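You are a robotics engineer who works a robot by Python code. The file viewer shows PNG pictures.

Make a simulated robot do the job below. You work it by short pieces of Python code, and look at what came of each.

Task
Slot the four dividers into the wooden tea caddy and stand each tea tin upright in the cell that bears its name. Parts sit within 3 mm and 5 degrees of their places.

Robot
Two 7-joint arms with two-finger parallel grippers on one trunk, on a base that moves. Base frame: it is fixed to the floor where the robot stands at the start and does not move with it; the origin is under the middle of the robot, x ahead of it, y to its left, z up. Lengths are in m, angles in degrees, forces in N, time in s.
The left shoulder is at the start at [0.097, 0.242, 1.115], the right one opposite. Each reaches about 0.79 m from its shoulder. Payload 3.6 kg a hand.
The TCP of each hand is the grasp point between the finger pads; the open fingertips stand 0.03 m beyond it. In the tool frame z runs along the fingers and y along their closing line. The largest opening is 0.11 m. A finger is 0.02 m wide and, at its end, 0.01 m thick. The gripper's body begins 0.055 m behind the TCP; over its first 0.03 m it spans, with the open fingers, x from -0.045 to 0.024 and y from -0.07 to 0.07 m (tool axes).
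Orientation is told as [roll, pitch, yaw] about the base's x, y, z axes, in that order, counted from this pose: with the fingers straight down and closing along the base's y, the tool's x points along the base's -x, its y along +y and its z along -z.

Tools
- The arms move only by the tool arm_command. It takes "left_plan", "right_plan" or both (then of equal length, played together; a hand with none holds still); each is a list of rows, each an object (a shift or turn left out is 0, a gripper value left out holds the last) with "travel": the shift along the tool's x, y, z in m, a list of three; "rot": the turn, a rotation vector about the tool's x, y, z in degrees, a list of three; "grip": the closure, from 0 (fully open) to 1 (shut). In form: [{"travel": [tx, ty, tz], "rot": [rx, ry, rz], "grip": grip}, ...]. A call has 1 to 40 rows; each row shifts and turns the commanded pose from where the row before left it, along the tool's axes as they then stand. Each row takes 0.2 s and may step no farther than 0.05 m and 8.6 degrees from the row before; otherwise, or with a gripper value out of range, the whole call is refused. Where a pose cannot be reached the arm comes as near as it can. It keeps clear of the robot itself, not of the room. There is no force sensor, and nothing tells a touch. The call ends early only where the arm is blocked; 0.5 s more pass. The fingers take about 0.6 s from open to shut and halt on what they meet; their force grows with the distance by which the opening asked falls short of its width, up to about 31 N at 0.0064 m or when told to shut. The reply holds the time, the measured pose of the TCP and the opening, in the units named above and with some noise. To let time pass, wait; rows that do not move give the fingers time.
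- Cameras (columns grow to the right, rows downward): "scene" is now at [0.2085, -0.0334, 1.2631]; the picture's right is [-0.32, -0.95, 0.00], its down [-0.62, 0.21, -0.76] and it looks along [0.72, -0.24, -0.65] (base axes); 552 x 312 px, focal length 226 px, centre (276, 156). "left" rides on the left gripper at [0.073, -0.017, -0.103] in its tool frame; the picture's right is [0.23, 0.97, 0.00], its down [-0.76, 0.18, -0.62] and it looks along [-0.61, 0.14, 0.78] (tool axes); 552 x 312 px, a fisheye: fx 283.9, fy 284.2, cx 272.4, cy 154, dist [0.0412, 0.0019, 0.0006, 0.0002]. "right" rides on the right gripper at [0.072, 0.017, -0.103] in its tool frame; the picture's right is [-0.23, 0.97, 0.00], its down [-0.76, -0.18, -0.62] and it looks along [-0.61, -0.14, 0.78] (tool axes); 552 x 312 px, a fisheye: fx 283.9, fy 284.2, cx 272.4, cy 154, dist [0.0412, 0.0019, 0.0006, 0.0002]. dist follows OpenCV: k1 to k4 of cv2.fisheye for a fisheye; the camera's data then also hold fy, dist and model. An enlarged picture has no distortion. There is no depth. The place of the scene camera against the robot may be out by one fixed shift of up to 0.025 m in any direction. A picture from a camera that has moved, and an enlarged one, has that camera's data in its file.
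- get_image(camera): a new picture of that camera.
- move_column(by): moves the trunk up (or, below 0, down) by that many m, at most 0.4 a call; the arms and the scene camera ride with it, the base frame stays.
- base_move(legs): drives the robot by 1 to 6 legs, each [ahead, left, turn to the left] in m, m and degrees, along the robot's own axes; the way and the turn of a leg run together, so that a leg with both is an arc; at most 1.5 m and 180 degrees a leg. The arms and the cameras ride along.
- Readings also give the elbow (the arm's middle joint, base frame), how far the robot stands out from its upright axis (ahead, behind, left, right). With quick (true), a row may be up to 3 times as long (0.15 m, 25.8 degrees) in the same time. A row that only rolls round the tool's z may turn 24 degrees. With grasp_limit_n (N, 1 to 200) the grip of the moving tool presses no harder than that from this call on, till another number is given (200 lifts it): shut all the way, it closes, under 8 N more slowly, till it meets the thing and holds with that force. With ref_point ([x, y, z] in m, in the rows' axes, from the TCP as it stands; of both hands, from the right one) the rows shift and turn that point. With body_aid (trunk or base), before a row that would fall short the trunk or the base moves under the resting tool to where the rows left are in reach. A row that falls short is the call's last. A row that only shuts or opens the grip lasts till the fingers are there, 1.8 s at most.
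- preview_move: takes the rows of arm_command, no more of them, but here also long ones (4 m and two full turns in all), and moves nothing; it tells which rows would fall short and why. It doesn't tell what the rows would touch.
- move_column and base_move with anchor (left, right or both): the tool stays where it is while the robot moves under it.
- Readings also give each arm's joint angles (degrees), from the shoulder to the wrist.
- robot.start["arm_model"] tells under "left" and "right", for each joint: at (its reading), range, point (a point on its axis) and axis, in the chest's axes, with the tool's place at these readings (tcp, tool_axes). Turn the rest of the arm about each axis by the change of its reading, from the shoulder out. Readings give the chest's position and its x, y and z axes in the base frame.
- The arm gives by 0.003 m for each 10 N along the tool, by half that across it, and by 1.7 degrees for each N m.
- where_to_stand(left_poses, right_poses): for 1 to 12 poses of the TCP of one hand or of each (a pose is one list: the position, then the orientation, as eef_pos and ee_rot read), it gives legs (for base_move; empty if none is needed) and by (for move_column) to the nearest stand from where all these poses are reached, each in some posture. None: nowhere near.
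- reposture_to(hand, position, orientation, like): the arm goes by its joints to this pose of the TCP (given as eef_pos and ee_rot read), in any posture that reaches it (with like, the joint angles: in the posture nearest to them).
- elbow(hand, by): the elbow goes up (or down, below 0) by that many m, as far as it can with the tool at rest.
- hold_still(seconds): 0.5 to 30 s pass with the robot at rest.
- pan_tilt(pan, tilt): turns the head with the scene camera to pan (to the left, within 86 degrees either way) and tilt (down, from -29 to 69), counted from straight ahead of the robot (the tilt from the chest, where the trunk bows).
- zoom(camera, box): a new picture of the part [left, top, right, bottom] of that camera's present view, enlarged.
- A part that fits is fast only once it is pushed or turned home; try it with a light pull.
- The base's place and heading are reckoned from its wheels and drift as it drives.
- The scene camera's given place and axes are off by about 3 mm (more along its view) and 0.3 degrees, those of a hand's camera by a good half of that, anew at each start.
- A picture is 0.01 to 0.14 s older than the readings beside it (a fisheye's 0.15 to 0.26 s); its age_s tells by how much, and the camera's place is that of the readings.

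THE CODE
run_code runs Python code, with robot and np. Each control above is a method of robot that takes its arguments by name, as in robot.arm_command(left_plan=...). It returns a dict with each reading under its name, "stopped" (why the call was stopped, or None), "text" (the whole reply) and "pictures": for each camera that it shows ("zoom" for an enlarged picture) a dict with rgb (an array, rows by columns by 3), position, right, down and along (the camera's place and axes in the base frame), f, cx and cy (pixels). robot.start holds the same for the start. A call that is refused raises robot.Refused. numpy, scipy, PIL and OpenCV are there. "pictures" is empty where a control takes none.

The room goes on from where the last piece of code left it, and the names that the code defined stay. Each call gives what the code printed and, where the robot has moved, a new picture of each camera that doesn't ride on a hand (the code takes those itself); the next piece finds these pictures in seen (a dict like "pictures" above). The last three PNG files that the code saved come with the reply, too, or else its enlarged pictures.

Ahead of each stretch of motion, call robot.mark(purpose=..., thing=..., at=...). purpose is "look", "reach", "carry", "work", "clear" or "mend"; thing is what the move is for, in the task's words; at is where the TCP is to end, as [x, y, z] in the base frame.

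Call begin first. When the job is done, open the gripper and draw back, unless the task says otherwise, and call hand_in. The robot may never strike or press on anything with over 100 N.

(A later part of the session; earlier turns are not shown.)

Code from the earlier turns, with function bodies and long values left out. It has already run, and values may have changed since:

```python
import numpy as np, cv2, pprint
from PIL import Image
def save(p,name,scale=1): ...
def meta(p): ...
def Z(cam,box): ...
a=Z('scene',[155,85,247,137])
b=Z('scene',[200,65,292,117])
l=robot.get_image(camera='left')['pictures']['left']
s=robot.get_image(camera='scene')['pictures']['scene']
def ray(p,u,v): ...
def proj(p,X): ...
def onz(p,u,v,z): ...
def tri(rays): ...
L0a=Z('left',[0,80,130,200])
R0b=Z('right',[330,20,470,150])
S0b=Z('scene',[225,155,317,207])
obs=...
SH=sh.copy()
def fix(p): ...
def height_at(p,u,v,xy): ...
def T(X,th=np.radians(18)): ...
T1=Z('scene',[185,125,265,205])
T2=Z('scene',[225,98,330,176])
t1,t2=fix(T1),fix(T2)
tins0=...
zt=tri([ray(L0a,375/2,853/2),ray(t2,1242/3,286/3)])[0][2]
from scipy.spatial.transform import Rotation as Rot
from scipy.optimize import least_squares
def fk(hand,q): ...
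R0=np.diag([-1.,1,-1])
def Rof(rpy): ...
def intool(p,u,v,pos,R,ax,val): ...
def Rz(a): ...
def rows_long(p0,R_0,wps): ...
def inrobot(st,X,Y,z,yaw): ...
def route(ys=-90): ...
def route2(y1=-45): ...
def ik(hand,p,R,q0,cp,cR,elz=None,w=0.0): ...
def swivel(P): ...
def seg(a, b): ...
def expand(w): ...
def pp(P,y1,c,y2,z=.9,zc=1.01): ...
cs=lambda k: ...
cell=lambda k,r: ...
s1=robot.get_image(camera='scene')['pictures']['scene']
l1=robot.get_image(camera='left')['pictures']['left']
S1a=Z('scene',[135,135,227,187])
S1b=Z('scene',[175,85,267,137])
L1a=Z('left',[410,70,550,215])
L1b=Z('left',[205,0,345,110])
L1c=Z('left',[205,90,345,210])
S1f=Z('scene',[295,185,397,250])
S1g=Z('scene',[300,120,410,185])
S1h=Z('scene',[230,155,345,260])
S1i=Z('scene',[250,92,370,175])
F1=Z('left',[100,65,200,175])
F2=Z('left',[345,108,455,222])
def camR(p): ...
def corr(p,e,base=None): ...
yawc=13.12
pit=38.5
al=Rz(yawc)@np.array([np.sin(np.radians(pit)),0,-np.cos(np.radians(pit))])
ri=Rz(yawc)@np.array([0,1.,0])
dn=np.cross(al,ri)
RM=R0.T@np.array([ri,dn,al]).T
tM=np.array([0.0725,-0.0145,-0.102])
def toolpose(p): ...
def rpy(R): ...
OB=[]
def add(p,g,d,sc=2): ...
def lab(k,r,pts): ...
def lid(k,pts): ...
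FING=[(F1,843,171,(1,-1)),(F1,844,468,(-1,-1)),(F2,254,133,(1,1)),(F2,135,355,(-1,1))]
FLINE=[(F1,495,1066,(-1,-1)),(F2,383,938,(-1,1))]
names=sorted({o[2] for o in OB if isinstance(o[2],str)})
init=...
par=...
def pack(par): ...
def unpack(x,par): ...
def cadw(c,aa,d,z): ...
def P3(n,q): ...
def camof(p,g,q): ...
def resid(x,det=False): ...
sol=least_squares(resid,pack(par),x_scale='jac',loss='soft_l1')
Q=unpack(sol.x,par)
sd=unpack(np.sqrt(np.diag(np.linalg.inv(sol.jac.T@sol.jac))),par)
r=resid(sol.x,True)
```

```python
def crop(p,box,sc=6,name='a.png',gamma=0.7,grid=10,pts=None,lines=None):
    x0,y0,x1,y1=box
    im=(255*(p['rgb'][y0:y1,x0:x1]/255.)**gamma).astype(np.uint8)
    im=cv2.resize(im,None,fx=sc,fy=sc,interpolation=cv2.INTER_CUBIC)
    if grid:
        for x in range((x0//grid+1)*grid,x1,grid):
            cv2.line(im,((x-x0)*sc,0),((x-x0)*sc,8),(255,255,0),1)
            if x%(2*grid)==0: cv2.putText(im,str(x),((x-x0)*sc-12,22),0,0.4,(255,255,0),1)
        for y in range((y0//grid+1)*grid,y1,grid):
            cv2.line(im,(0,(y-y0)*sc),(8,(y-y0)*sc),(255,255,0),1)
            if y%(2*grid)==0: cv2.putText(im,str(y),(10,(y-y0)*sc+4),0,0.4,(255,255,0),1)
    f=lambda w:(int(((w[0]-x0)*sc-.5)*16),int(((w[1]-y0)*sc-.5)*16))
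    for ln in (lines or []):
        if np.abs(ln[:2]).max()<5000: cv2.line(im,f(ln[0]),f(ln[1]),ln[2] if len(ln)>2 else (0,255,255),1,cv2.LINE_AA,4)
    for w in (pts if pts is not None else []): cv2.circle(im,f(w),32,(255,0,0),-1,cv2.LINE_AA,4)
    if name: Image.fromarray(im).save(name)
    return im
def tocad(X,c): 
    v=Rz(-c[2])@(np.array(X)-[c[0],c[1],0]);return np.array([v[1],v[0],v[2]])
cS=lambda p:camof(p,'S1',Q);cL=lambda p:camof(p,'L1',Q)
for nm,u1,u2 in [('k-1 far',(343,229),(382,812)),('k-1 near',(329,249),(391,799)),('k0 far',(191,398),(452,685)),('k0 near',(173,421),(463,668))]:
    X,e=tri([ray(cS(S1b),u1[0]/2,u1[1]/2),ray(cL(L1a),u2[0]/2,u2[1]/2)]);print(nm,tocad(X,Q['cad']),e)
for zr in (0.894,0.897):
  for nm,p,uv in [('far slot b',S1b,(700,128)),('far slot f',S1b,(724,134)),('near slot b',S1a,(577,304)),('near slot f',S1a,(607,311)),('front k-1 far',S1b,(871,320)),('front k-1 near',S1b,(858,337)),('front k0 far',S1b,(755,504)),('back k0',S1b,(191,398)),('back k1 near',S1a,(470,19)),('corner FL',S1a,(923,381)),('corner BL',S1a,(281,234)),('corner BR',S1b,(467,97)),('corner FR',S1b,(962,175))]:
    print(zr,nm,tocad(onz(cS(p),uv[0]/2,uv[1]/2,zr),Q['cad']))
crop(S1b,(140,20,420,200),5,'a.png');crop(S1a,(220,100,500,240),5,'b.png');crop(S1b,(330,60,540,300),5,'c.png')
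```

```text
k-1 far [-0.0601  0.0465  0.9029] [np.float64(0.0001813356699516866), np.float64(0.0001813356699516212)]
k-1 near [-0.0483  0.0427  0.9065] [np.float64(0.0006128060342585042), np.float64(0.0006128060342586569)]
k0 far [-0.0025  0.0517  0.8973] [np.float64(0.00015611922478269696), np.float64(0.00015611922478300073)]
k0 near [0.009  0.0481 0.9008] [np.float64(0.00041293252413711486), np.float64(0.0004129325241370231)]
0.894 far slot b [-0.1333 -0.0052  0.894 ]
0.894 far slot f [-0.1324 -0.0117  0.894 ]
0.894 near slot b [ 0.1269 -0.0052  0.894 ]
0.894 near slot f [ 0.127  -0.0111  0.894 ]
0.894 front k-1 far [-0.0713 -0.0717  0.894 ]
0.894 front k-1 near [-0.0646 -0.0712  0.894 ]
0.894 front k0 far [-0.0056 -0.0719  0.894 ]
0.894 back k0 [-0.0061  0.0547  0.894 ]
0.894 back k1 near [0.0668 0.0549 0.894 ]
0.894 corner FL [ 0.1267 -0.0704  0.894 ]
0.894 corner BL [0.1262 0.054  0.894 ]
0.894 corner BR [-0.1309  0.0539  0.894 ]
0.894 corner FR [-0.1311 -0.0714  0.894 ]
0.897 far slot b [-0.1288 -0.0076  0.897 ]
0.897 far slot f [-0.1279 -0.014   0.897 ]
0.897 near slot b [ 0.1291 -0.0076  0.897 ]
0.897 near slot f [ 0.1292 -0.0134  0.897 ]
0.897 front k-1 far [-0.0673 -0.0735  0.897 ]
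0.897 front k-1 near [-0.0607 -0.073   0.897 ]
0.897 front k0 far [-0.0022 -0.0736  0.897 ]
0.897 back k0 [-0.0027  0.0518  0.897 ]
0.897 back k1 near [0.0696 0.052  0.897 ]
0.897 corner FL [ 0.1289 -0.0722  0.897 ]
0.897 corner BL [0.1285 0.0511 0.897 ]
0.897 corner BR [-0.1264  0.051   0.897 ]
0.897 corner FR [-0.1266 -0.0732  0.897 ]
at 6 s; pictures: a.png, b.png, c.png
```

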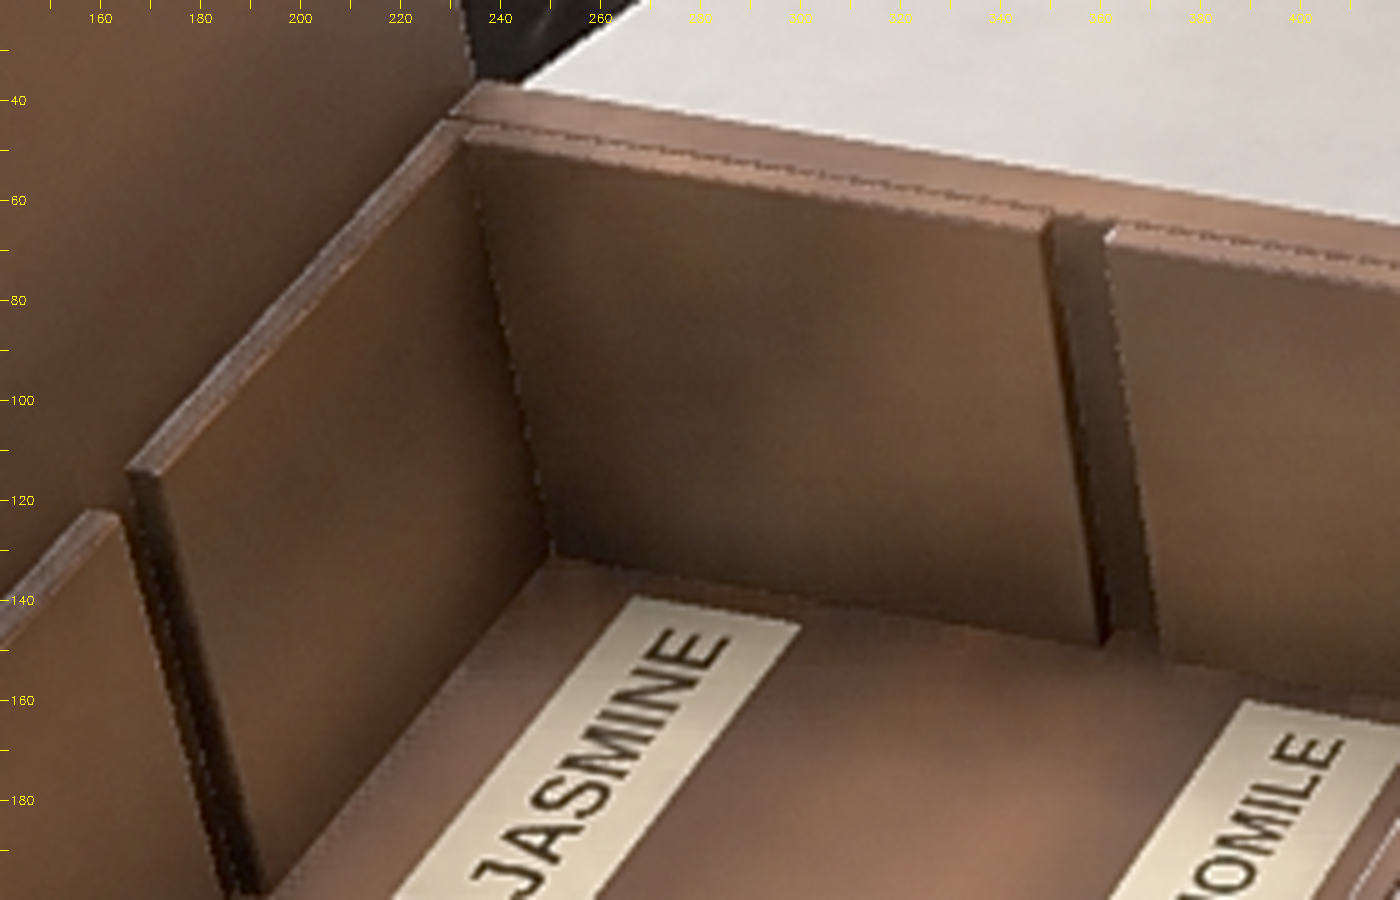

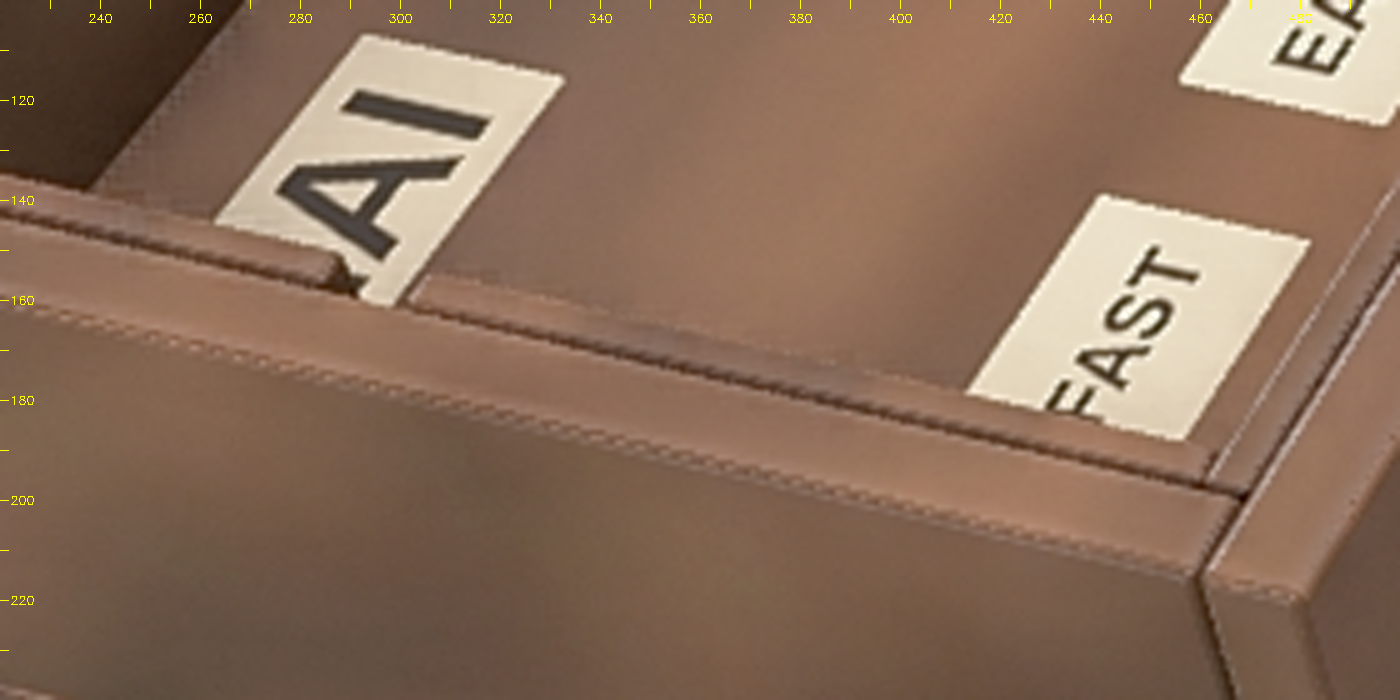

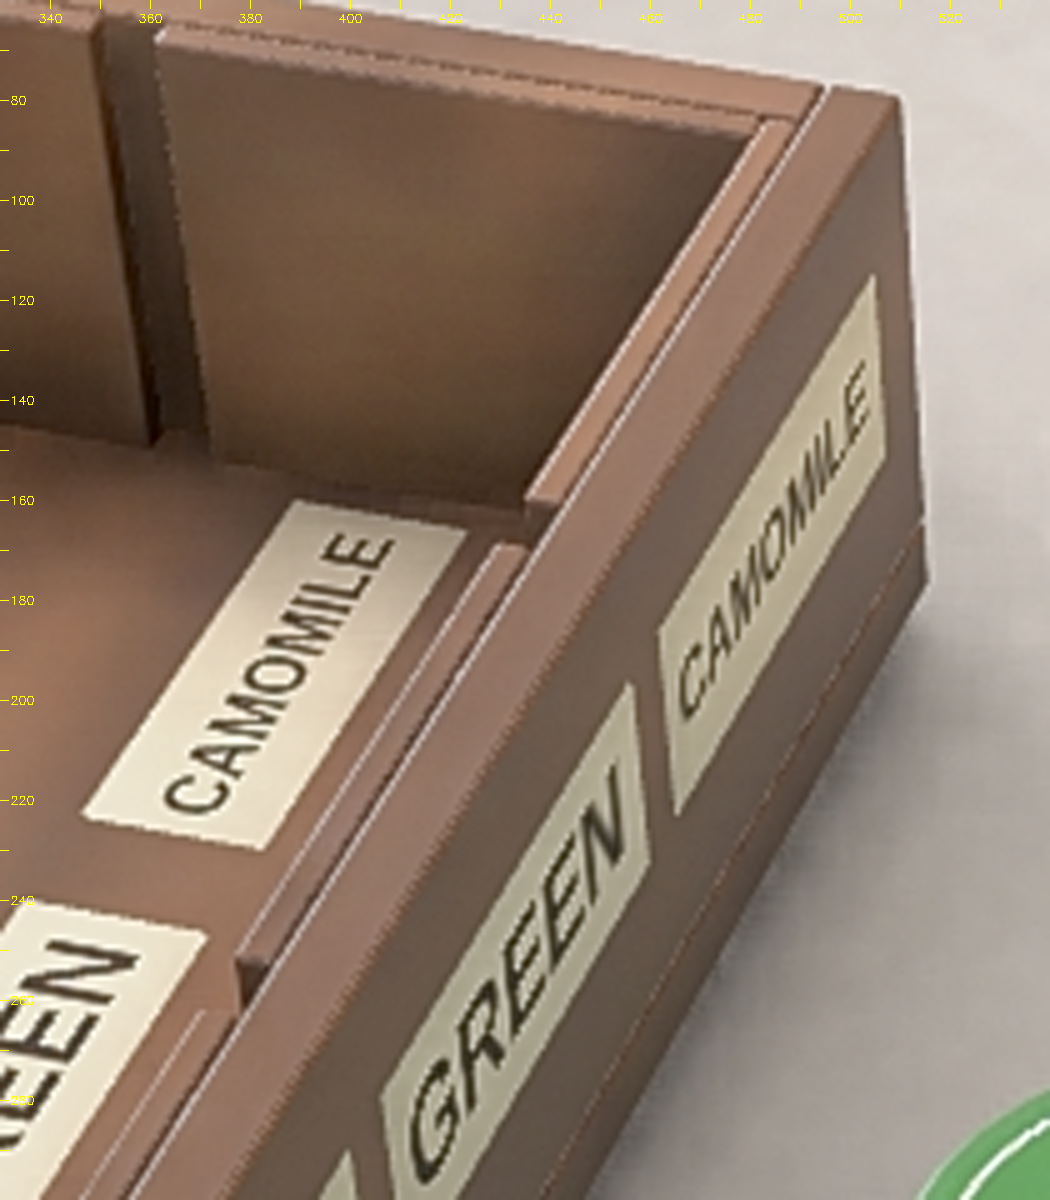

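```python
# rim points: ('R',a_k,a_ws,a_Ai, d_ws,d_Di, top)
def rimE(sa,sd,top=1): return ('R',0,0,sa,sd,0,top)      # end-wall slot
def rimS(k,sa,sd,top=1): return ('R',k,sa,0,0,sd,top)    # side-wall slot
def rimC(sa,sd,top=1): return ('R',0,0,sa,0,sd,top)
add(S1b,'S1',{rimC(-1,1):(233.4,48),rimC(-1,1,0):(250.8,130.6),rimE(-1,1):(348,66.8),rimE(-1,1,0):(360,149.2),rimE(-1,-1):(361.4,69.2),rimE(-1,-1,0):(372.2,152),rimS(-1,-1,1):(172,115.2),rimS(-1,1,1):(164.4,123.6),rimC(-1,-1):(479.6,88.2),rimS(-1,-1,-1):(435,159.8),rimS(-1,1,-1):(428.8,168.8),rimS(0,-1,-1):(377.2,251.8),rimS(0,1,-1):(370.2,261.8),rimS(0,-1,1):(95.5,199),rimS(0,1,1):(86.5,210.5)},1)
add(S1a,'S1',{rimE(1,1):(288,150.8),rimE(1,-1):(305.2,154.4),rimC(1,-1):(464.4,190.2),rimS(1,1,1):(235,9.5),rimS(1,1,1,0):(272,94.5)},1)
add(a,'S0',{rimS(1,1,1):(386,267),rimS(1,-1,1):(408,255),rimS(0,1,1):(590,179),rimS(0,-1,1):(611,169),rimS(-1,1,1):(775,101),rimS(-1,-1,1):(794,91)})
par=dict(Q);par['rim']=np.array([.0063,.1275,.0625,.896]);par['dim']=np.array([.065,.85,.0425,-.0225,.026,.009,.0655,.9566,.029,.01])
par['cad']=np.r_[cadw(Q['cad'],0,-.01,0)[:2],Q['cad'][2]]
def P3(n,q):
    if isinstance(n,str): return np.r_[q[n],q['zz'][0 if len(n)==2 else 1]]
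    D=q['dim']
    if n[0]=='F': return cadw(q['cad'],n[1]*D[0]+n[3]*D[4],(D[2] if n[2]>0 else D[3])+n[4]*D[5],D[1])
    if n[0]=='R':
        ws,Ai,Di,zr=q['rim'];return cadw(q['cad'],n[1]*D[0]+n[2]*ws/2+n[3]*Ai,n[4]*ws/2+n[5]*Di,zr if n[6] else D[1]-.0003)
    return cadw(q['cad'],n[1]*D[0]+n[2]*D[8],D[6],D[7]+n[3]*D[9])
def resid(x,det=False):
    q=unpack(x,par);r=[];cache={}
    for p,g,n,u,v in OB:
        if id(p) not in cache: cache[id(p)]=camof(p,g,q)
        r+=list((proj(cache[id(p)],P3(n,q))-[u,v])/(0.6 if not isinstance(n,str) or len(n)==2 else 1.2)/(2 if g=='S0' else 1))
    tp,tR=toolpose(F1)
    for p,u,v,(sx,sy) in FING: r+=list((proj(corr(p,q['eL']),tp+tR@[sx*q['fing'][0],sy*.0554,q['fing'][1]])-[u/2,v/2])/2.0)
    for p,u,v,(sx,sy) in FLINE:
        A_,B_=proj(corr(p,q['eL']),[tp+tR@[sx*q['fing'][0],sy*.0554,z] for z in(.029,-.02)]);d=(B_-A_)/np.linalg.norm(B_-A_);w=np.array([u/2,v/2])-A_
        r.append((d[0]*w[1]-d[1]*w[0])/2.0)
    if det: return np.array(r)
    for k in('eL','eR'): r+=list(q[k][:3]/.003)+list(q[k][3:]/.17)
    for k in('eS0','eS1'): r+=list(q[k][:3]/.025)+list(q[k][3:]/.3)
    r+=list((q['eS0'][3:]-q['eS1'][3:])/.1)
    r+=list(q['b0']/[.02,.02,2])+[(q['fing'][0]-.01)/.0005,(q['fing'][1]-.0295)/.0007]
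    return np.array(r)
def solve(show=True):
    global Q,par
    sol=least_squares(resid,pack(par),x_scale='jac',loss='soft_l1');Q=unpack(sol.x,par);par=dict(Q)
    sd=unpack(np.sqrt(np.diag(np.linalg.pinv(sol.jac.T@sol.jac))),par)
    if show:
        for k in Q: print(k,Q[k],'+-',sd[k])
    r=resid(sol.x,True);print('rms',r.std())
    for i,o in enumerate(OB):
        if np.abs(r[2*i:2*i+2]).max()>2.5: print(o[1:],r[2*i:2*i+2])
solve()
from scipy.spatial.transform import Slerp
def plan(p0,R_0,wps,v=0.04,w=7.5,blend=0.04,grip=None,vend=None,ease=2.0):
    """wps: list of (pos,R). Rounded corners, eased speed. grip=(g0,g1,f0,f1) ramps the closure between path fractions."""
    P=[np.array(p0,float)]+[np.array(x[0],float) for x in wps];Rs=[R_0]+[x[1] for x in wps]
    rv=[Rot.from_matrix(Rs[i].T@Rs[i+1]).as_rotvec() for i in range(len(P)-1)]
    def at(s):
        i=min(int(s),len(P)-2);f=s-i;return P[i]+(P[i+1]-P[i])*f,Rs[i]@Rot.from_rotvec(rv[i]*f).as_matrix()
    Ls=[max(np.linalg.norm(P[i+1]-P[i]),1e-6) for i in range(len(P)-1)]
    bl=blend if hasattr(blend,'__len__') else [blend]*(len(P)-2)
    pts=[];Rr_=[]
    for s in np.linspace(0,len(P)-1,200*(len(P)-1)+1):
        p,R=at(s);j=int(round(s))
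        for j in (int(np.floor(s)),int(np.ceil(s))):
            if 0<j<len(P)-1:
                f0=min(bl[j-1]/Ls[j-1],.5 if j>1 else .95);f1=min(bl[j-1]/Ls[j],.5 if j<len(P)-2 else .95)
                if j-f0<s<j+f1:
                    t=(s-(j-f0))/(f0+f1);pa,Ra=at(j-f0+f0*t);pb,Rb=at(j+f1*t)
                    p=pa+(pb-pa)*t;R=Ra@Rot.from_rotvec(Rot.from_matrix(Ra.T@Rb).as_rotvec()*t).as_matrix()
        pts.append(p);Rr_.append(R)
    pts=np.array(pts);RR=Rot.from_matrix(np.array(Rr_))
    c=np.maximum(np.linalg.norm(np.diff(pts,axis=0),axis=1)/v,np.degrees((RR[:-1].inv()*RR[1:]).magnitude())/w)+1e-9
    cs_=np.r_[0,np.cumsum(c)];tot=cs_[-1]
    n=1
    while True:
        k=np.arange(n)+.5;sp=np.minimum(1,np.minimum(k,n-k)/ease+.1)
        if sp.sum()>=tot: break
        n+=1
    ss=np.cumsum(sp)/sp.sum()*tot;idx=np.interp(ss,cs_,np.arange(len(cs_)))
    sl=Slerp(np.arange(len(cs_)),RR)
    poses=[(np.array([np.interp(i,np.arange(len(cs_)),pts[:,a_]) for a_ in range(3)]),sl(min(i,len(cs_)-1)).as_matrix()) for i in idx]
    rows=rows_long(p0,R_0,poses)
    if grip:
        g0,g1,f0,f1=grip
        for i,r in enumerate(rows): r['grip']=float(g0+(g1-g0)*np.clip(((i+1)/n-f0)/max(f1-f0,1e-6),0,1))
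    return rows
def G(w): return 1-w/0.11
def cur():
    p=robot.get_image(camera='left')['pictures']['left'];return toolpose(p)
def brief(r):
    print('stopped',r['stopped'],'t',r.get('time'),'pos',r['left_eef_pos'],'rot',r['left_ee_rot'],'w',r['left_gripper_width'],'q',r['left_joint angles'],'chest',r['chest position'],[k for k in r if 'short' in k or 'block' in k])
    p,R=cur();print('  cam-derived',p,rpy(R));return p,R
Lc=(Q['Ll']+Q['Lr'])/2;Lyaw=np.degrees(np.arctan2(*(Q['Lr']-Q['Ll'])[::-1]));print(Lc,Lyaw)
p0,R_0=cur()
rows=plan(p0,R_0,[(np.r_[Lc,1.03],Rof([0,0,Lyaw])),(np.r_[Lc,0.975],Rof([0,0,Lyaw]))],grip=(0,G(.02),0,.9))
print(len(rows),robot.preview_move(left_plan=rows)['text'])
```

```text
eL [-0.0036 -0.0005 -0.0032 -0.0613 -0.0499  0.1007] +- [0.0002 0.0005 0.0006 0.0702 0.0697 0.0758]
eR [-0.0001 -0.0007 -0.0008  0.0881  0.0202  0.0599] +- [0.0029 0.0017 0.0009 0.1607 0.1455 0.1027]
eS0 [ 0.009   0.0069  0.02    0.0308  0.1027 -0.215 ] +- [0.0016 0.001  0.0009 0.0656 0.1069 0.095 ]
eS1 [ 0.0052  0.0053  0.0218  0.0869  0.0707 -0.2326] +- [0.0006 0.0008 0.0009 0.0665 0.0862 0.082 ]
b0 [-0.0144  0.011  -1.8325] +- [0.0025 0.0008 0.0619]
cad [ 0.8785 -0.0951 29.287 ] +- [0.0045 0.0017 0.1139]
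dim [ 0.0651  0.8501  0.0424 -0.0227  0.0261  0.009   0.0656  0.9567  0.0291  0.0099] +- [0.0007 0.0041 0.0005 0.0003 0.0003 0.0001 0.0008 0.003  0.0003 0.0001]
zz [0.8921 0.9288] +- [0.0035 0.0033]
fing [0.0096 0.0296] +- [0.0001 0.0007]
Al [ 0.454 -0.002] +- [0.0004 0.0006]
Ar [ 0.4903 -0.1269] +- [0.0003 0.0019]
BERRY [ 0.596  -0.1493] +- [0.0014 0.0023]
BREAKFAST [ 0.5612 -0.0251] +- [0.001  0.0009]
Bl [ 0.4939 -0.1395] +- [0.0003 0.002 ]
Br [ 0.5303 -0.2649] +- [0.0007 0.0033]
CAMOMILE [ 0.7395 -0.2932] +- [0.0047 0.0043]
CHAI [ 0.6611 -0.0403] +- [0.0022 0.0013]
Cl [ 0.534  -0.2773] +- [0.0008 0.0035]
Cr [ 0.5705 -0.4027] +- [0.0012 0.0048]
EARL GREY [ 0.6386 -0.2135] +- [0.0019 0.003 ]
GREEN [ 0.7147 -0.1349] +- [0.0042 0.0026]
JASMINE [ 0.6411 -0.309 ] +- [0.0025 0.0042]
Ll [ 0.5217 -0.0636] +- [0.0005 0.0012]
Lr [ 0.5948 -0.314 ] +- [0.0014 0.0039]
MINT [ 0.715  -0.2207] +- [0.0043 0.0035]
rim [0.0069 0.128  0.0626 0.8962] +- [0.0002 0.0014 0.0007 0.0036]
rms 0.6475468868433293
('S1', ('R', 1, 1, 0, 0, 1, 0), 272.0, 94.5) [0.7356 3.4456]
[ 0.5583 -0.1888] -73.72773095275053
8 every row is in reach
at 6 s; pictures: scene
```

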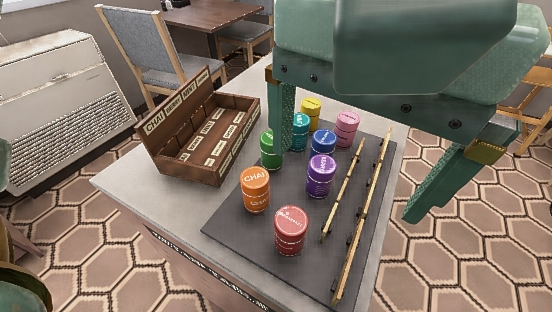

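```python
robot.mark(purpose='reach',thing='long divider',at=[float(Lc[0]),float(Lc[1]),0.904])
r=robot.arm_command(left_plan=rows);p1,R1_=brief(r)
l2=robot.get_image(camera='left')['pictures']['left'];save(l2,'l.png',2)
s2=robot.get_image(camera='scene')['pictures']['scene'];print(meta(s2))
L2a=Z('left',[205,0,345,120]);save(L2a,'a.png',2)
L2b=Z('left',[380,0,552,160]);save(L2b,'b.png',2)
```

```text
stopped None t 8.6 pos [0.5618, -0.1901, 0.975] rot [-0.1, 0.2, -73.8] w 0.02 q [121.2, 28.2, -105.5, 98.1, 135.6, -97.8, 103.7] chest [0.3828, 0.2208, 1.1179] []
  cam-derived [ 0.5613 -0.1895  0.9744] [ -0.299    0.2129 -73.8846]
{'position': array([0.4574, 0.1195, 1.2538]), 'right': array([-0.7083, -0.7059, -0.0003]), 'down': array([-0.5071,  0.5092, -0.6954]), 'along': array([ 0.491 , -0.4924, -0.7186]), 'f': 225.8, 'cx': 276.0, 'cy': 156.0, 'age_s': 0.109}
at 9 s; pictures: scene, l.png, a.png, b.png
```

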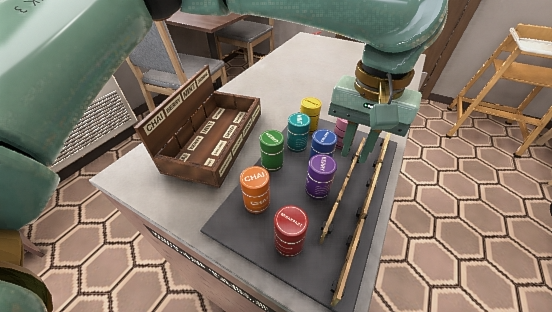

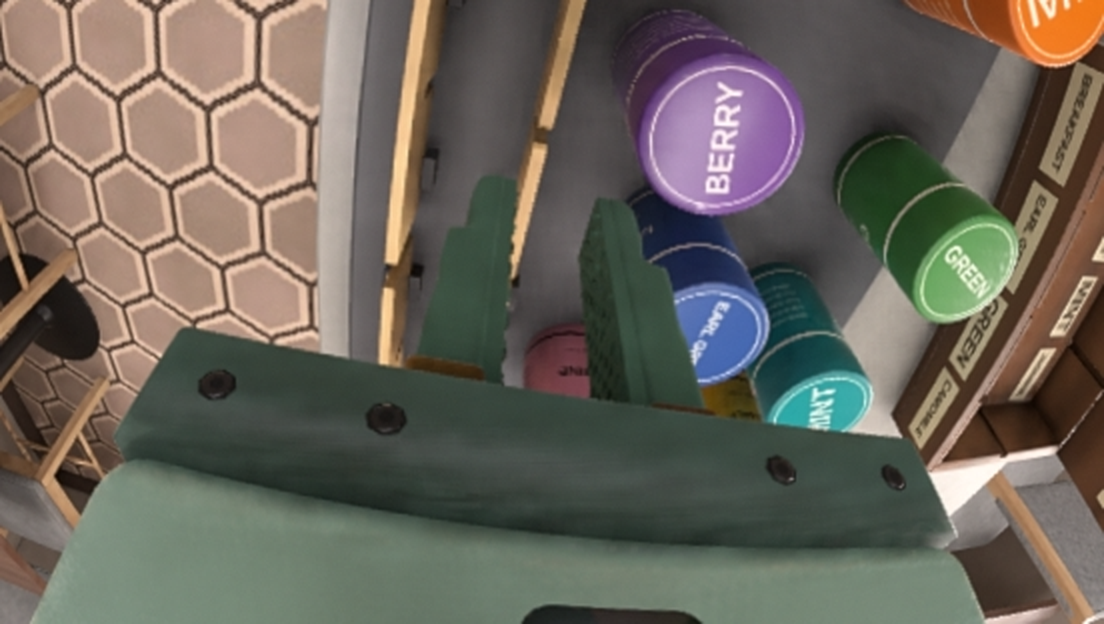

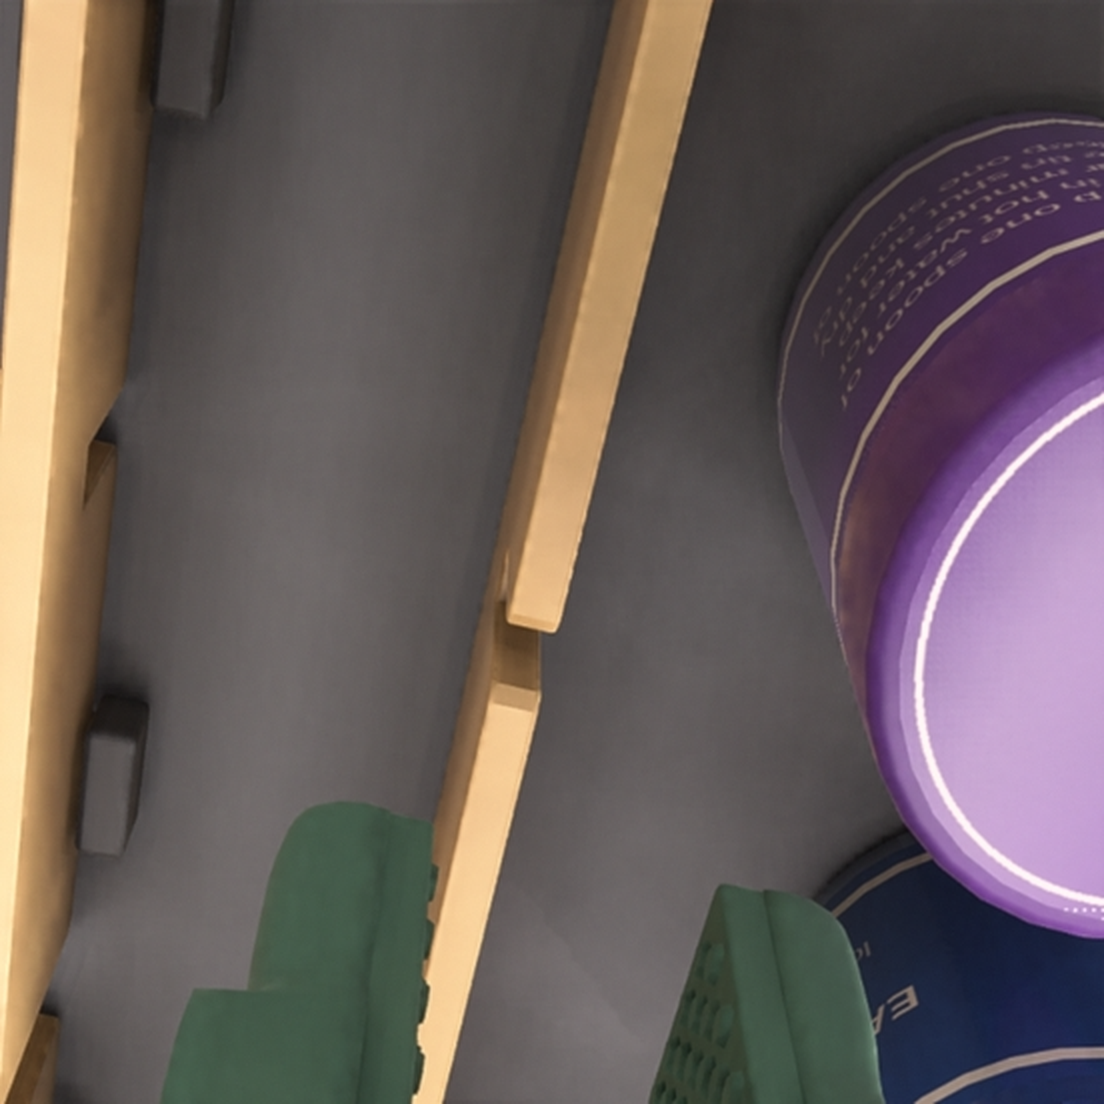

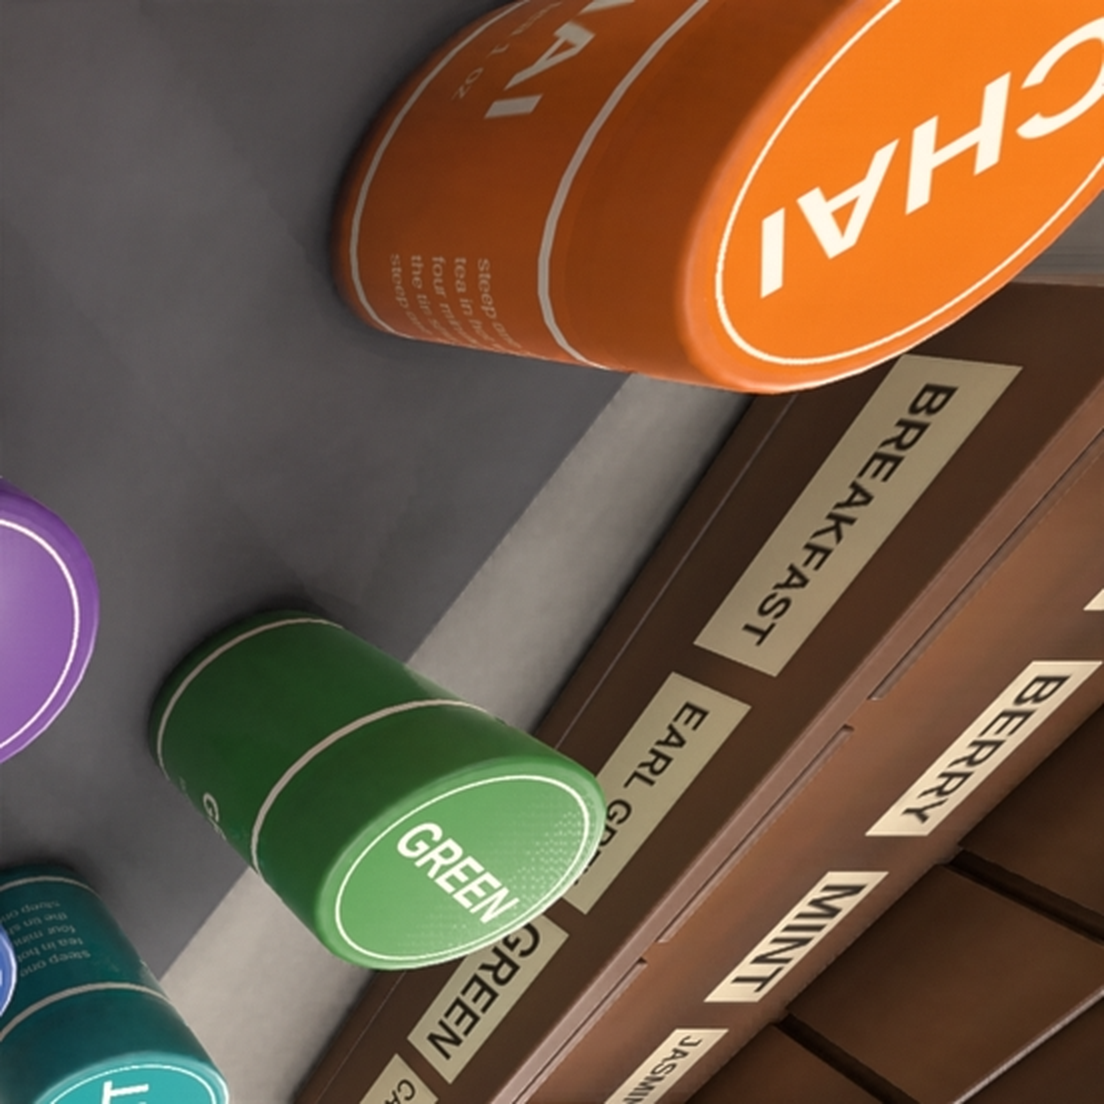

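```python
from scipy.ndimage import map_coordinates
CMD=[np.r_[Lc,0.975],Rof([0,0,Lyaw])]
def samp(p,uv,ch=None):
    g=p['rgb'].astype(float);g=g.mean(2) if ch is None else g[...,ch]
    return map_coordinates(g,[uv[...,1]-.5,uv[...,0]-.5],order=1,mode='constant',cval=np.nan)
def ring(p,cam,c,z,dark=False,r0=.0215,span=.004):
    c=np.array(c[:2],float);out=None
    for it,sp in enumerate((span,.002,.001)):
        th=np.linspace(0,2*np.pi,72,endpoint=False);rr=np.linspace(r0-sp-.0008,r0+sp+.0008,121)
        X=np.stack([c[0]+np.outer(np.cos(th),rr),c[1]+np.outer(np.sin(th),rr),np.full((72,121),z)],-1)
        I=samp(p,proj(cam,X))*(-1 if dark else 1);k=max(1,int(round(.0008/(rr[1]-rr[0]))))
        D=I[:,k:-k]-np.maximum(I[:,:-2*k],I[:,2*k:]);ok=~np.isnan(D).any(1);D=np.nan_to_num(D)
        j=D.argmax(1);ok&=D.max(1)>6
        if ok.sum()<20: return None
        pts=X[np.arange(72),j+k][ok][:,:2]
        f=least_squares(lambda x:(np.linalg.norm(pts-x[:2],axis=1)-x[2])*1e3,np.r_[c,r0],loss='cauchy',f_scale=.15);c=f.x[:2];r0=f.x[2]
    n=(np.abs(f.fun)<.25).sum()
    return c,r0,n
L2c=Z('left',[305,10,415,120]);L2d=Z('left',[300,125,445,220]);L2e=Z('left',[170,90,260,190])
DARK={'CAMOMILE','JASMINE'}
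TN=list(tins0)
OB=[o for o in OB if o[2] not in TN]
for p,g in [(T1,'S0'),(T2,'S0'),(L0a,'L0'),(L1b,'L1'),(L1c,'L1'),(S1h,'S1'),(S1g,'S1'),(S1i,'S1'),(L2b,'L2'),(L2c,'L2'),(L2d,'L2')]:
    cam=camof(p,g,Q)
    for n in TN:
        res=ring(p,cam,Q[n],Q['zz'][1],n in DARK)
        if res and res[2]>=38:
            u,v=proj(cam,np.r_[res[0],Q['zz'][1]]);OB.append((p,g,n,u,v));print(g,n,res[0]-Q[n],round(res[1],4),res[2])
add(L2b,'L2',{**lab(.5,1,[(927,835),(865,835),(1034,661),(1102,661)]),**lab(-.5,1,[(757,1001),(704,1001),(829,872),(887,872)]),**lab(-1.5,1,[None,None,(677,1029),(728,1029)])})
save(L2e,'a.png',2)
solve()
```

```text
S0 CHAI [ 0.0003 -0.0005] 0.0215 62
S0 BREAKFAST [ 0.0004 -0.0006] 0.0215 69
S0 BERRY [ 0.0004 -0.0007] 0.0215 68
S0 EARL GREY [ 0.0005 -0.0002] 0.0215 54
S0 BERRY [ 0.0004 -0.0008] 0.0215 66
S0 EARL GREY [ 0.0005 -0.0002] 0.0215 61
S0 GREEN [-0.0001  0.0006] 0.0215 45
S0 MINT [ 0.0004 -0.    ] 0.0215 60
S0 CAMOMILE [-0.0001 -0.0003] 0.0214 58
S0 JASMINE [0.0007 0.0002] 0.0215 65
L0 JASMINE [ 0.0008 -0.0002] 0.0215 68
L1 BREAKFAST [ 0.0005 -0.0008] 0.0215 72
L1 BERRY [ 0.0004 -0.0009] 0.0215 72
L1 EARL GREY [ 0.0004 -0.0002] 0.0214 51
S1 CHAI [ 0.0003 -0.0005] 0.0214 66
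S1 BREAKFAST [ 0.0004 -0.0007] 0.0214 69
S1 BERRY [ 0.0003 -0.0007] 0.0215 61
S1 BERRY [ 0.0003 -0.0007] 0.0215 72
S1 EARL GREY [ 0.0003 -0.0001] 0.0214 72
S1 BERRY [ 0.0003 -0.0007] 0.0215 71
S1 EARL GREY [ 0.0003 -0.0001] 0.0215 69
S1 GREEN [-0.0003  0.0004] 0.0216 38
S1 MINT [ 0.0003 -0.0001] 0.0214 44
S1 CAMOMILE [-0.0002 -0.0003] 0.0215 57
S1 JASMINE [0.0005 0.0003] 0.0215 68
L2 CHAI [-0.0003 -0.0006] 0.0213 42
L2 GREEN [-0.0014  0.0009] 0.0213 72
L2 BERRY [-0.0002  0.    ] 0.0214 72
L2 EARL GREY [-0.0006  0.0008] 0.0213 43
L2 MINT [-0.0013  0.001 ] 0.0213 47
eL [-0.0035  0.0001 -0.0033  0.1504 -0.0986  0.2382] +- [0.0002 0.0005 0.0006 0.0464 0.0554 0.0648]
eR [-0.001  -0.0017 -0.0007  0.1631 -0.0045  0.1662] +- [0.0014 0.0018 0.0009 0.1991 0.136  0.1084]
eS0 [ 0.0095  0.0074  0.0197 -0.0439  0.1917 -0.0515] +- [0.0009 0.0009 0.0008 0.0617 0.0974 0.0808]
eS1 [ 0.0045  0.0046  0.0213 -0.079   0.141  -0.0833] +- [0.0005 0.0007 0.0006 0.0586 0.0756 0.0676]
b0 [-0.0138  0.012  -1.8183] +- [0.0008 0.0007 0.0594]
cad [ 0.88   -0.0958 29.002 ] +- [0.0004 0.0005 0.0916]
dim [ 0.0652  0.8479  0.0427 -0.0227  0.0261  0.009   0.0657  0.9553  0.0291  0.01  ] +- [0.0001 0.0008 0.0002 0.0001 0.0001 0.0001 0.0002 0.0008 0.0001 0.0001]
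zz [0.8912 0.9283] +- [0.0011 0.0009]
fing [0.0097 0.0295] +- [0.0001 0.0007]
Al [ 0.4539 -0.0013] +- [0.0003 0.0003]
Ar [ 0.4899 -0.1264] +- [0.0002 0.0005]
BERRY [ 0.5962 -0.1494] +- [0.0003 0.0002]
BREAKFAST [ 0.5617 -0.0255] +- [0.0004 0.0004]
Bl [ 0.4935 -0.1391] +- [0.0003 0.0005]
Br [ 0.5296 -0.2645] +- [0.0004 0.0008]
CAMOMILE [ 0.7383 -0.2929] +- [0.0012 0.0012]
CHAI [ 0.662  -0.0404] +- [0.0006 0.0005]
Cl [ 0.5332 -0.2769] +- [0.0004 0.0008]
Cr [ 0.5693 -0.4023] +- [0.0007 0.0011]
EARL GREY [ 0.6383 -0.2131] +- [0.0005 0.0004]
GREEN [ 0.7142 -0.1343] +- [0.0008 0.0004]
JASMINE [ 0.6404 -0.308 ] +- [0.0009 0.0008]
Ll [ 0.5217 -0.0631] +- [0.0003 0.0004]
Lr [ 0.5939 -0.3136] +- [0.0006 0.0009]
MINT [ 0.7141 -0.2202] +- [0.0008 0.0005]
rim [0.0069 0.1282 0.0629 0.8944] +- [0.0002 0.0002 0.0001 0.0008]
rms 0.6914252052314759
('L1', ('F', 1.5, 1, -1, 1), 208.5, 216.0) [-2.5588  0.2402]
('S1', ('R', 1, 1, 0, 0, 1, 0), 272.0, 94.5) [1.2445 3.3643]
at 9 s; pictures: a.png
```

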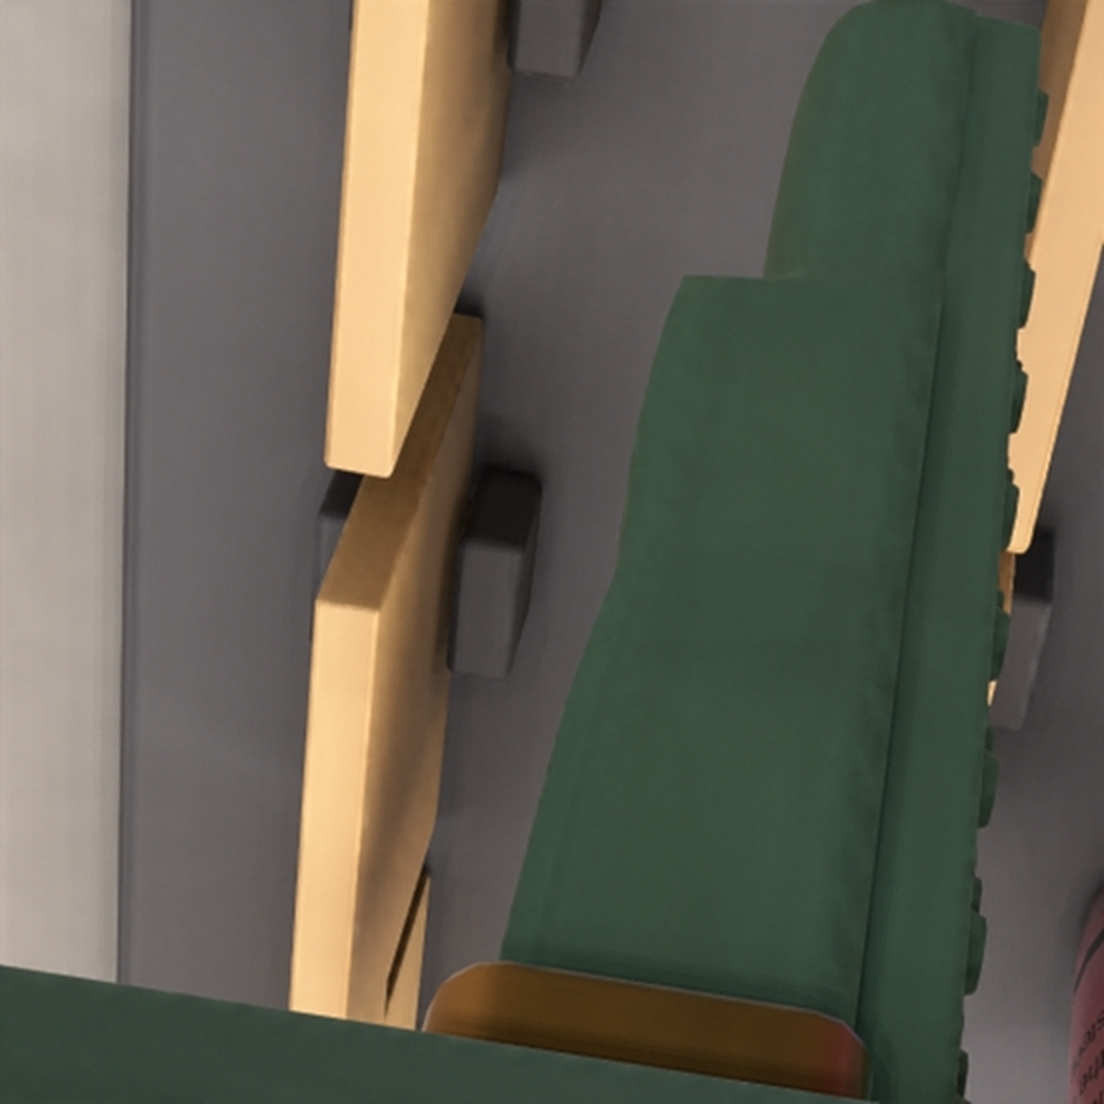

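```python
add(L2e,'L2',{'Br':(359,472),'Cl':(347,603)})
OB=[o for o in OB if o[2]!=('R',1,1,0,0,1,0)]
for g in('L0','L1','L2'): par['n'+g]=np.zeros(6)
def camof(p,g,q):
    if g[0]=='S': return corr(p,q['e'+g],q['b0'] if g[1:]=='0' else None)
    if g[0]=='R': return corr(p,q['eR'],q['b0'])
    return corr(corr(p,q['n'+g]),q['eL'],q['b0'] if g[1:]=='0' else None)
def truetool(p,g,q): return toolpose(corr(p,q['n'+g]))
_res0=resid
FING2=[(L2a,433,823,(1,-1),.0104),(L2a,720,884,(1,1),.0104)]
def resid(x,det=False):
    r=_res0(x,det)
    if det: return r
    q=unpack(x,par);e=[]
    for k in q:
        if k[0]=='n' and k[1]=='L': e+=list(q[k][:3]/.0006)+list(q[k][3:]/.15)
    for p,u,v,(sx,sy),hw in FING2:
        tp,tR=toolpose(p);e+=list((proj(corr(p,q['eL']),tp+tR@[sx*q['fing'][0],sy*hw,q['fing'][1]])-[u/2,v/2])/2.0)
    return np.r_[r,e]
solve()
print(resid(pack(Q))[-4:])
tp,tR=truetool(L2a,'L2',Q);print('true tool',tp,rpy(tR))
cam=camof(L2a,'L2',Q);zt_=Q['zz'][0]
A_=onz(cam,534/2,617/2,zt_);B_=onz(cam,513/2,706/2,zt_);print('slot',A_,B_,(A_+B_)/2,(Q['Ll']+Q['Lr'])/2)
print('edge', onz(cam,680/2,0,zt_))
for X in ((A_+B_)/2,np.r_[Q['Ll'],zt_],np.r_[Q['Lr'],zt_],onz(cam,680/2,0,zt_)): print(tR.T@(X-tp))
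```

```text
eL [-0.0038 -0.0004 -0.0032 -0.0519  0.029   0.1208] +- [0.0003 0.0005 0.0006 0.0997 0.1001 0.0804]
eR [ 0.0006 -0.001  -0.      0.0806  0.0344  0.059 ] +- [0.0018 0.0017 0.0012 0.1598 0.1436 0.1098]
eS0 [ 0.009   0.0071  0.0207  0.0352  0.0678 -0.1708] +- [0.0013 0.0011 0.0011 0.0633 0.1045 0.0994]
eS1 [ 0.0051  0.0052  0.0217  0.0477  0.0501 -0.1577] +- [0.0008 0.0009 0.001  0.0612 0.0906 0.0942]
b0 [-0.0142  0.0119 -1.8855] +- [0.0017 0.0013 0.097 ]
cad [ 0.8787 -0.0949 29.2159] +- [0.0018 0.0011 0.1249]
dim [ 0.0651  0.8499  0.0425 -0.0226  0.0261  0.009   0.0655  0.9567  0.029   0.0099] +- [0.0003 0.0017 0.0002 0.0002 0.0001 0.0001 0.0003 0.0014 0.0002 0.0001]
zz [0.8922 0.9288] +- [0.0015 0.0013]
fing [0.0096 0.0295] +- [0.0001 0.0007]
Al [ 0.4541 -0.0014] +- [0.0006 0.0006]
Ar [ 0.4903 -0.1261] +- [0.0006 0.0008]
BERRY [ 0.5963 -0.1495] +- [0.0007 0.0007]
BREAKFAST [ 0.5616 -0.0254] +- [0.0007 0.0006]
Bl [ 0.4939 -0.1387] +- [0.0006 0.0008]
Br [ 0.5302 -0.2638] +- [0.0007 0.0012]
CAMOMILE [ 0.7389 -0.2927] +- [0.0016 0.0017]
CHAI [ 0.6616 -0.0405] +- [0.001  0.0007]
Cl [ 0.5336 -0.276 ] +- [0.0007 0.0013]
Cr [ 0.5701 -0.4013] +- [0.0009 0.0018]
EARL GREY [ 0.6388 -0.213 ] +- [0.0009 0.001 ]
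GREEN [ 0.7144 -0.134 ] +- [0.0012 0.0009]
JASMINE [ 0.6414 -0.308 ] +- [0.0012 0.0015]
Ll [ 0.5218 -0.0629] +- [0.0006 0.0006]
Lr [ 0.5945 -0.3128] +- [0.0008 0.0014]
MINT [ 0.7151 -0.2201] +- [0.0012 0.0011]
rim [0.0069 0.128  0.0626 0.8961] +- [0.0002 0.0006 0.0003 0.0016]
nL0 [-0.      0.0001 -0.0001  0.0049 -0.0121 -0.0279] +- [0.0006 0.0006 0.0006 0.1325 0.1077 0.0982]
nL1 [ 0.0001 -0.0003  0.0001  0.0326 -0.037   0.0523] +- [0.0005 0.0006 0.0006 0.0988 0.0984 0.0873]
nL2 [-0.0001  0.0003 -0.0001 -0.0694  0.1251 -0.0042] +- [0.0005 0.0006 0.0006 0.1136 0.1213 0.0893]
rms 0.5944202617310572
('S0', ('D', 1.5, -1, 1), 156.5, 3.0) [-2.5098 -0.1693]
[ 1.5737  0.3119 -1.013  -0.2885]
true tool [ 0.5616 -0.1897  0.9747] [ -0.1901   0.1673 -73.8033]
slot [ 0.5569 -0.1836  0.8922] [ 0.5594 -0.1922  0.8922] [ 0.5581 -0.1879  0.8922] [ 0.5581 -0.1879]
edge [ 0.5428 -0.135   0.8922]
[ 0.0025 -0.0026  0.0824]
[ 0.1326 -0.0026  0.0828]
[-0.1277 -0.0025  0.0821]
[ 0.0575 -0.0025  0.0826]
at 9 s; pictures: none, as the robot has not moved
```

```python
def go(p0,R_0,wps,g=None,**kw):
    rows=plan(p0,R_0,wps,**{k:v for k,v in kw.items() if k!='limit'})
    if g is not None: rows[0]['grip']=g
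    pv=robot.preview_move(left_plan=rows)['text']
    if 'every row' not in pv: print('PREVIEW',pv);return None
    for x in rows:
        CMD[0]=CMD[0]+CMD[1]@np.array(x['travel']);CMD[1]=CMD[1]@Rot.from_rotvec(np.radians(x['rot'])).as_matrix()
    r=robot.arm_command(left_plan=rows,**({'grasp_limit_n':kw['limit']} if 'limit' in kw else {}))
    print(len(rows),'rows; target',wps[-1][0],rpy(wps[-1][1]),'CMD',CMD[0],rpy(CMD[1]));brief(r);return r
Lc=(Q['Ll']+Q['Lr'])/2;Lyaw=np.degrees(np.arctan2(*(Q['Lr']-Q['Ll'])[::-1]));RL=Rof([0,0,Lyaw])
r=go(tp,tR,[(np.r_[Lc,.95],RL),(np.r_[Lc,.9037],RL)],g=G(.013),v=.022,blend=.015)
L3a=Z('left',[205,0,345,120]);save(L3a,'a.png',2)
S3=Z('scene',[300,130,410,250]);save(S3,'b.png',2)
```

```text
5 rows; target [ 0.5581 -0.1879  0.9037] [  0.      0.    -73.777] CMD [ 0.5551 -0.1871  0.904 ] [  0.1901  -0.1674 -73.7021]
stopped None t 10.0 pos [0.5575, -0.1867, 0.9046] rot [0.1, -0.2, -73.8] w 0.0131 q [113.2, 27.8, -107.6, 99.7, 124.2, -90.9, 103.9] chest [0.3828, 0.2207, 1.1179] []
  cam-derived [ 0.557  -0.1863  0.9051] [  0.1256  -0.1876 -73.7025]
at 10 s; pictures: scene, a.png, b.png
```

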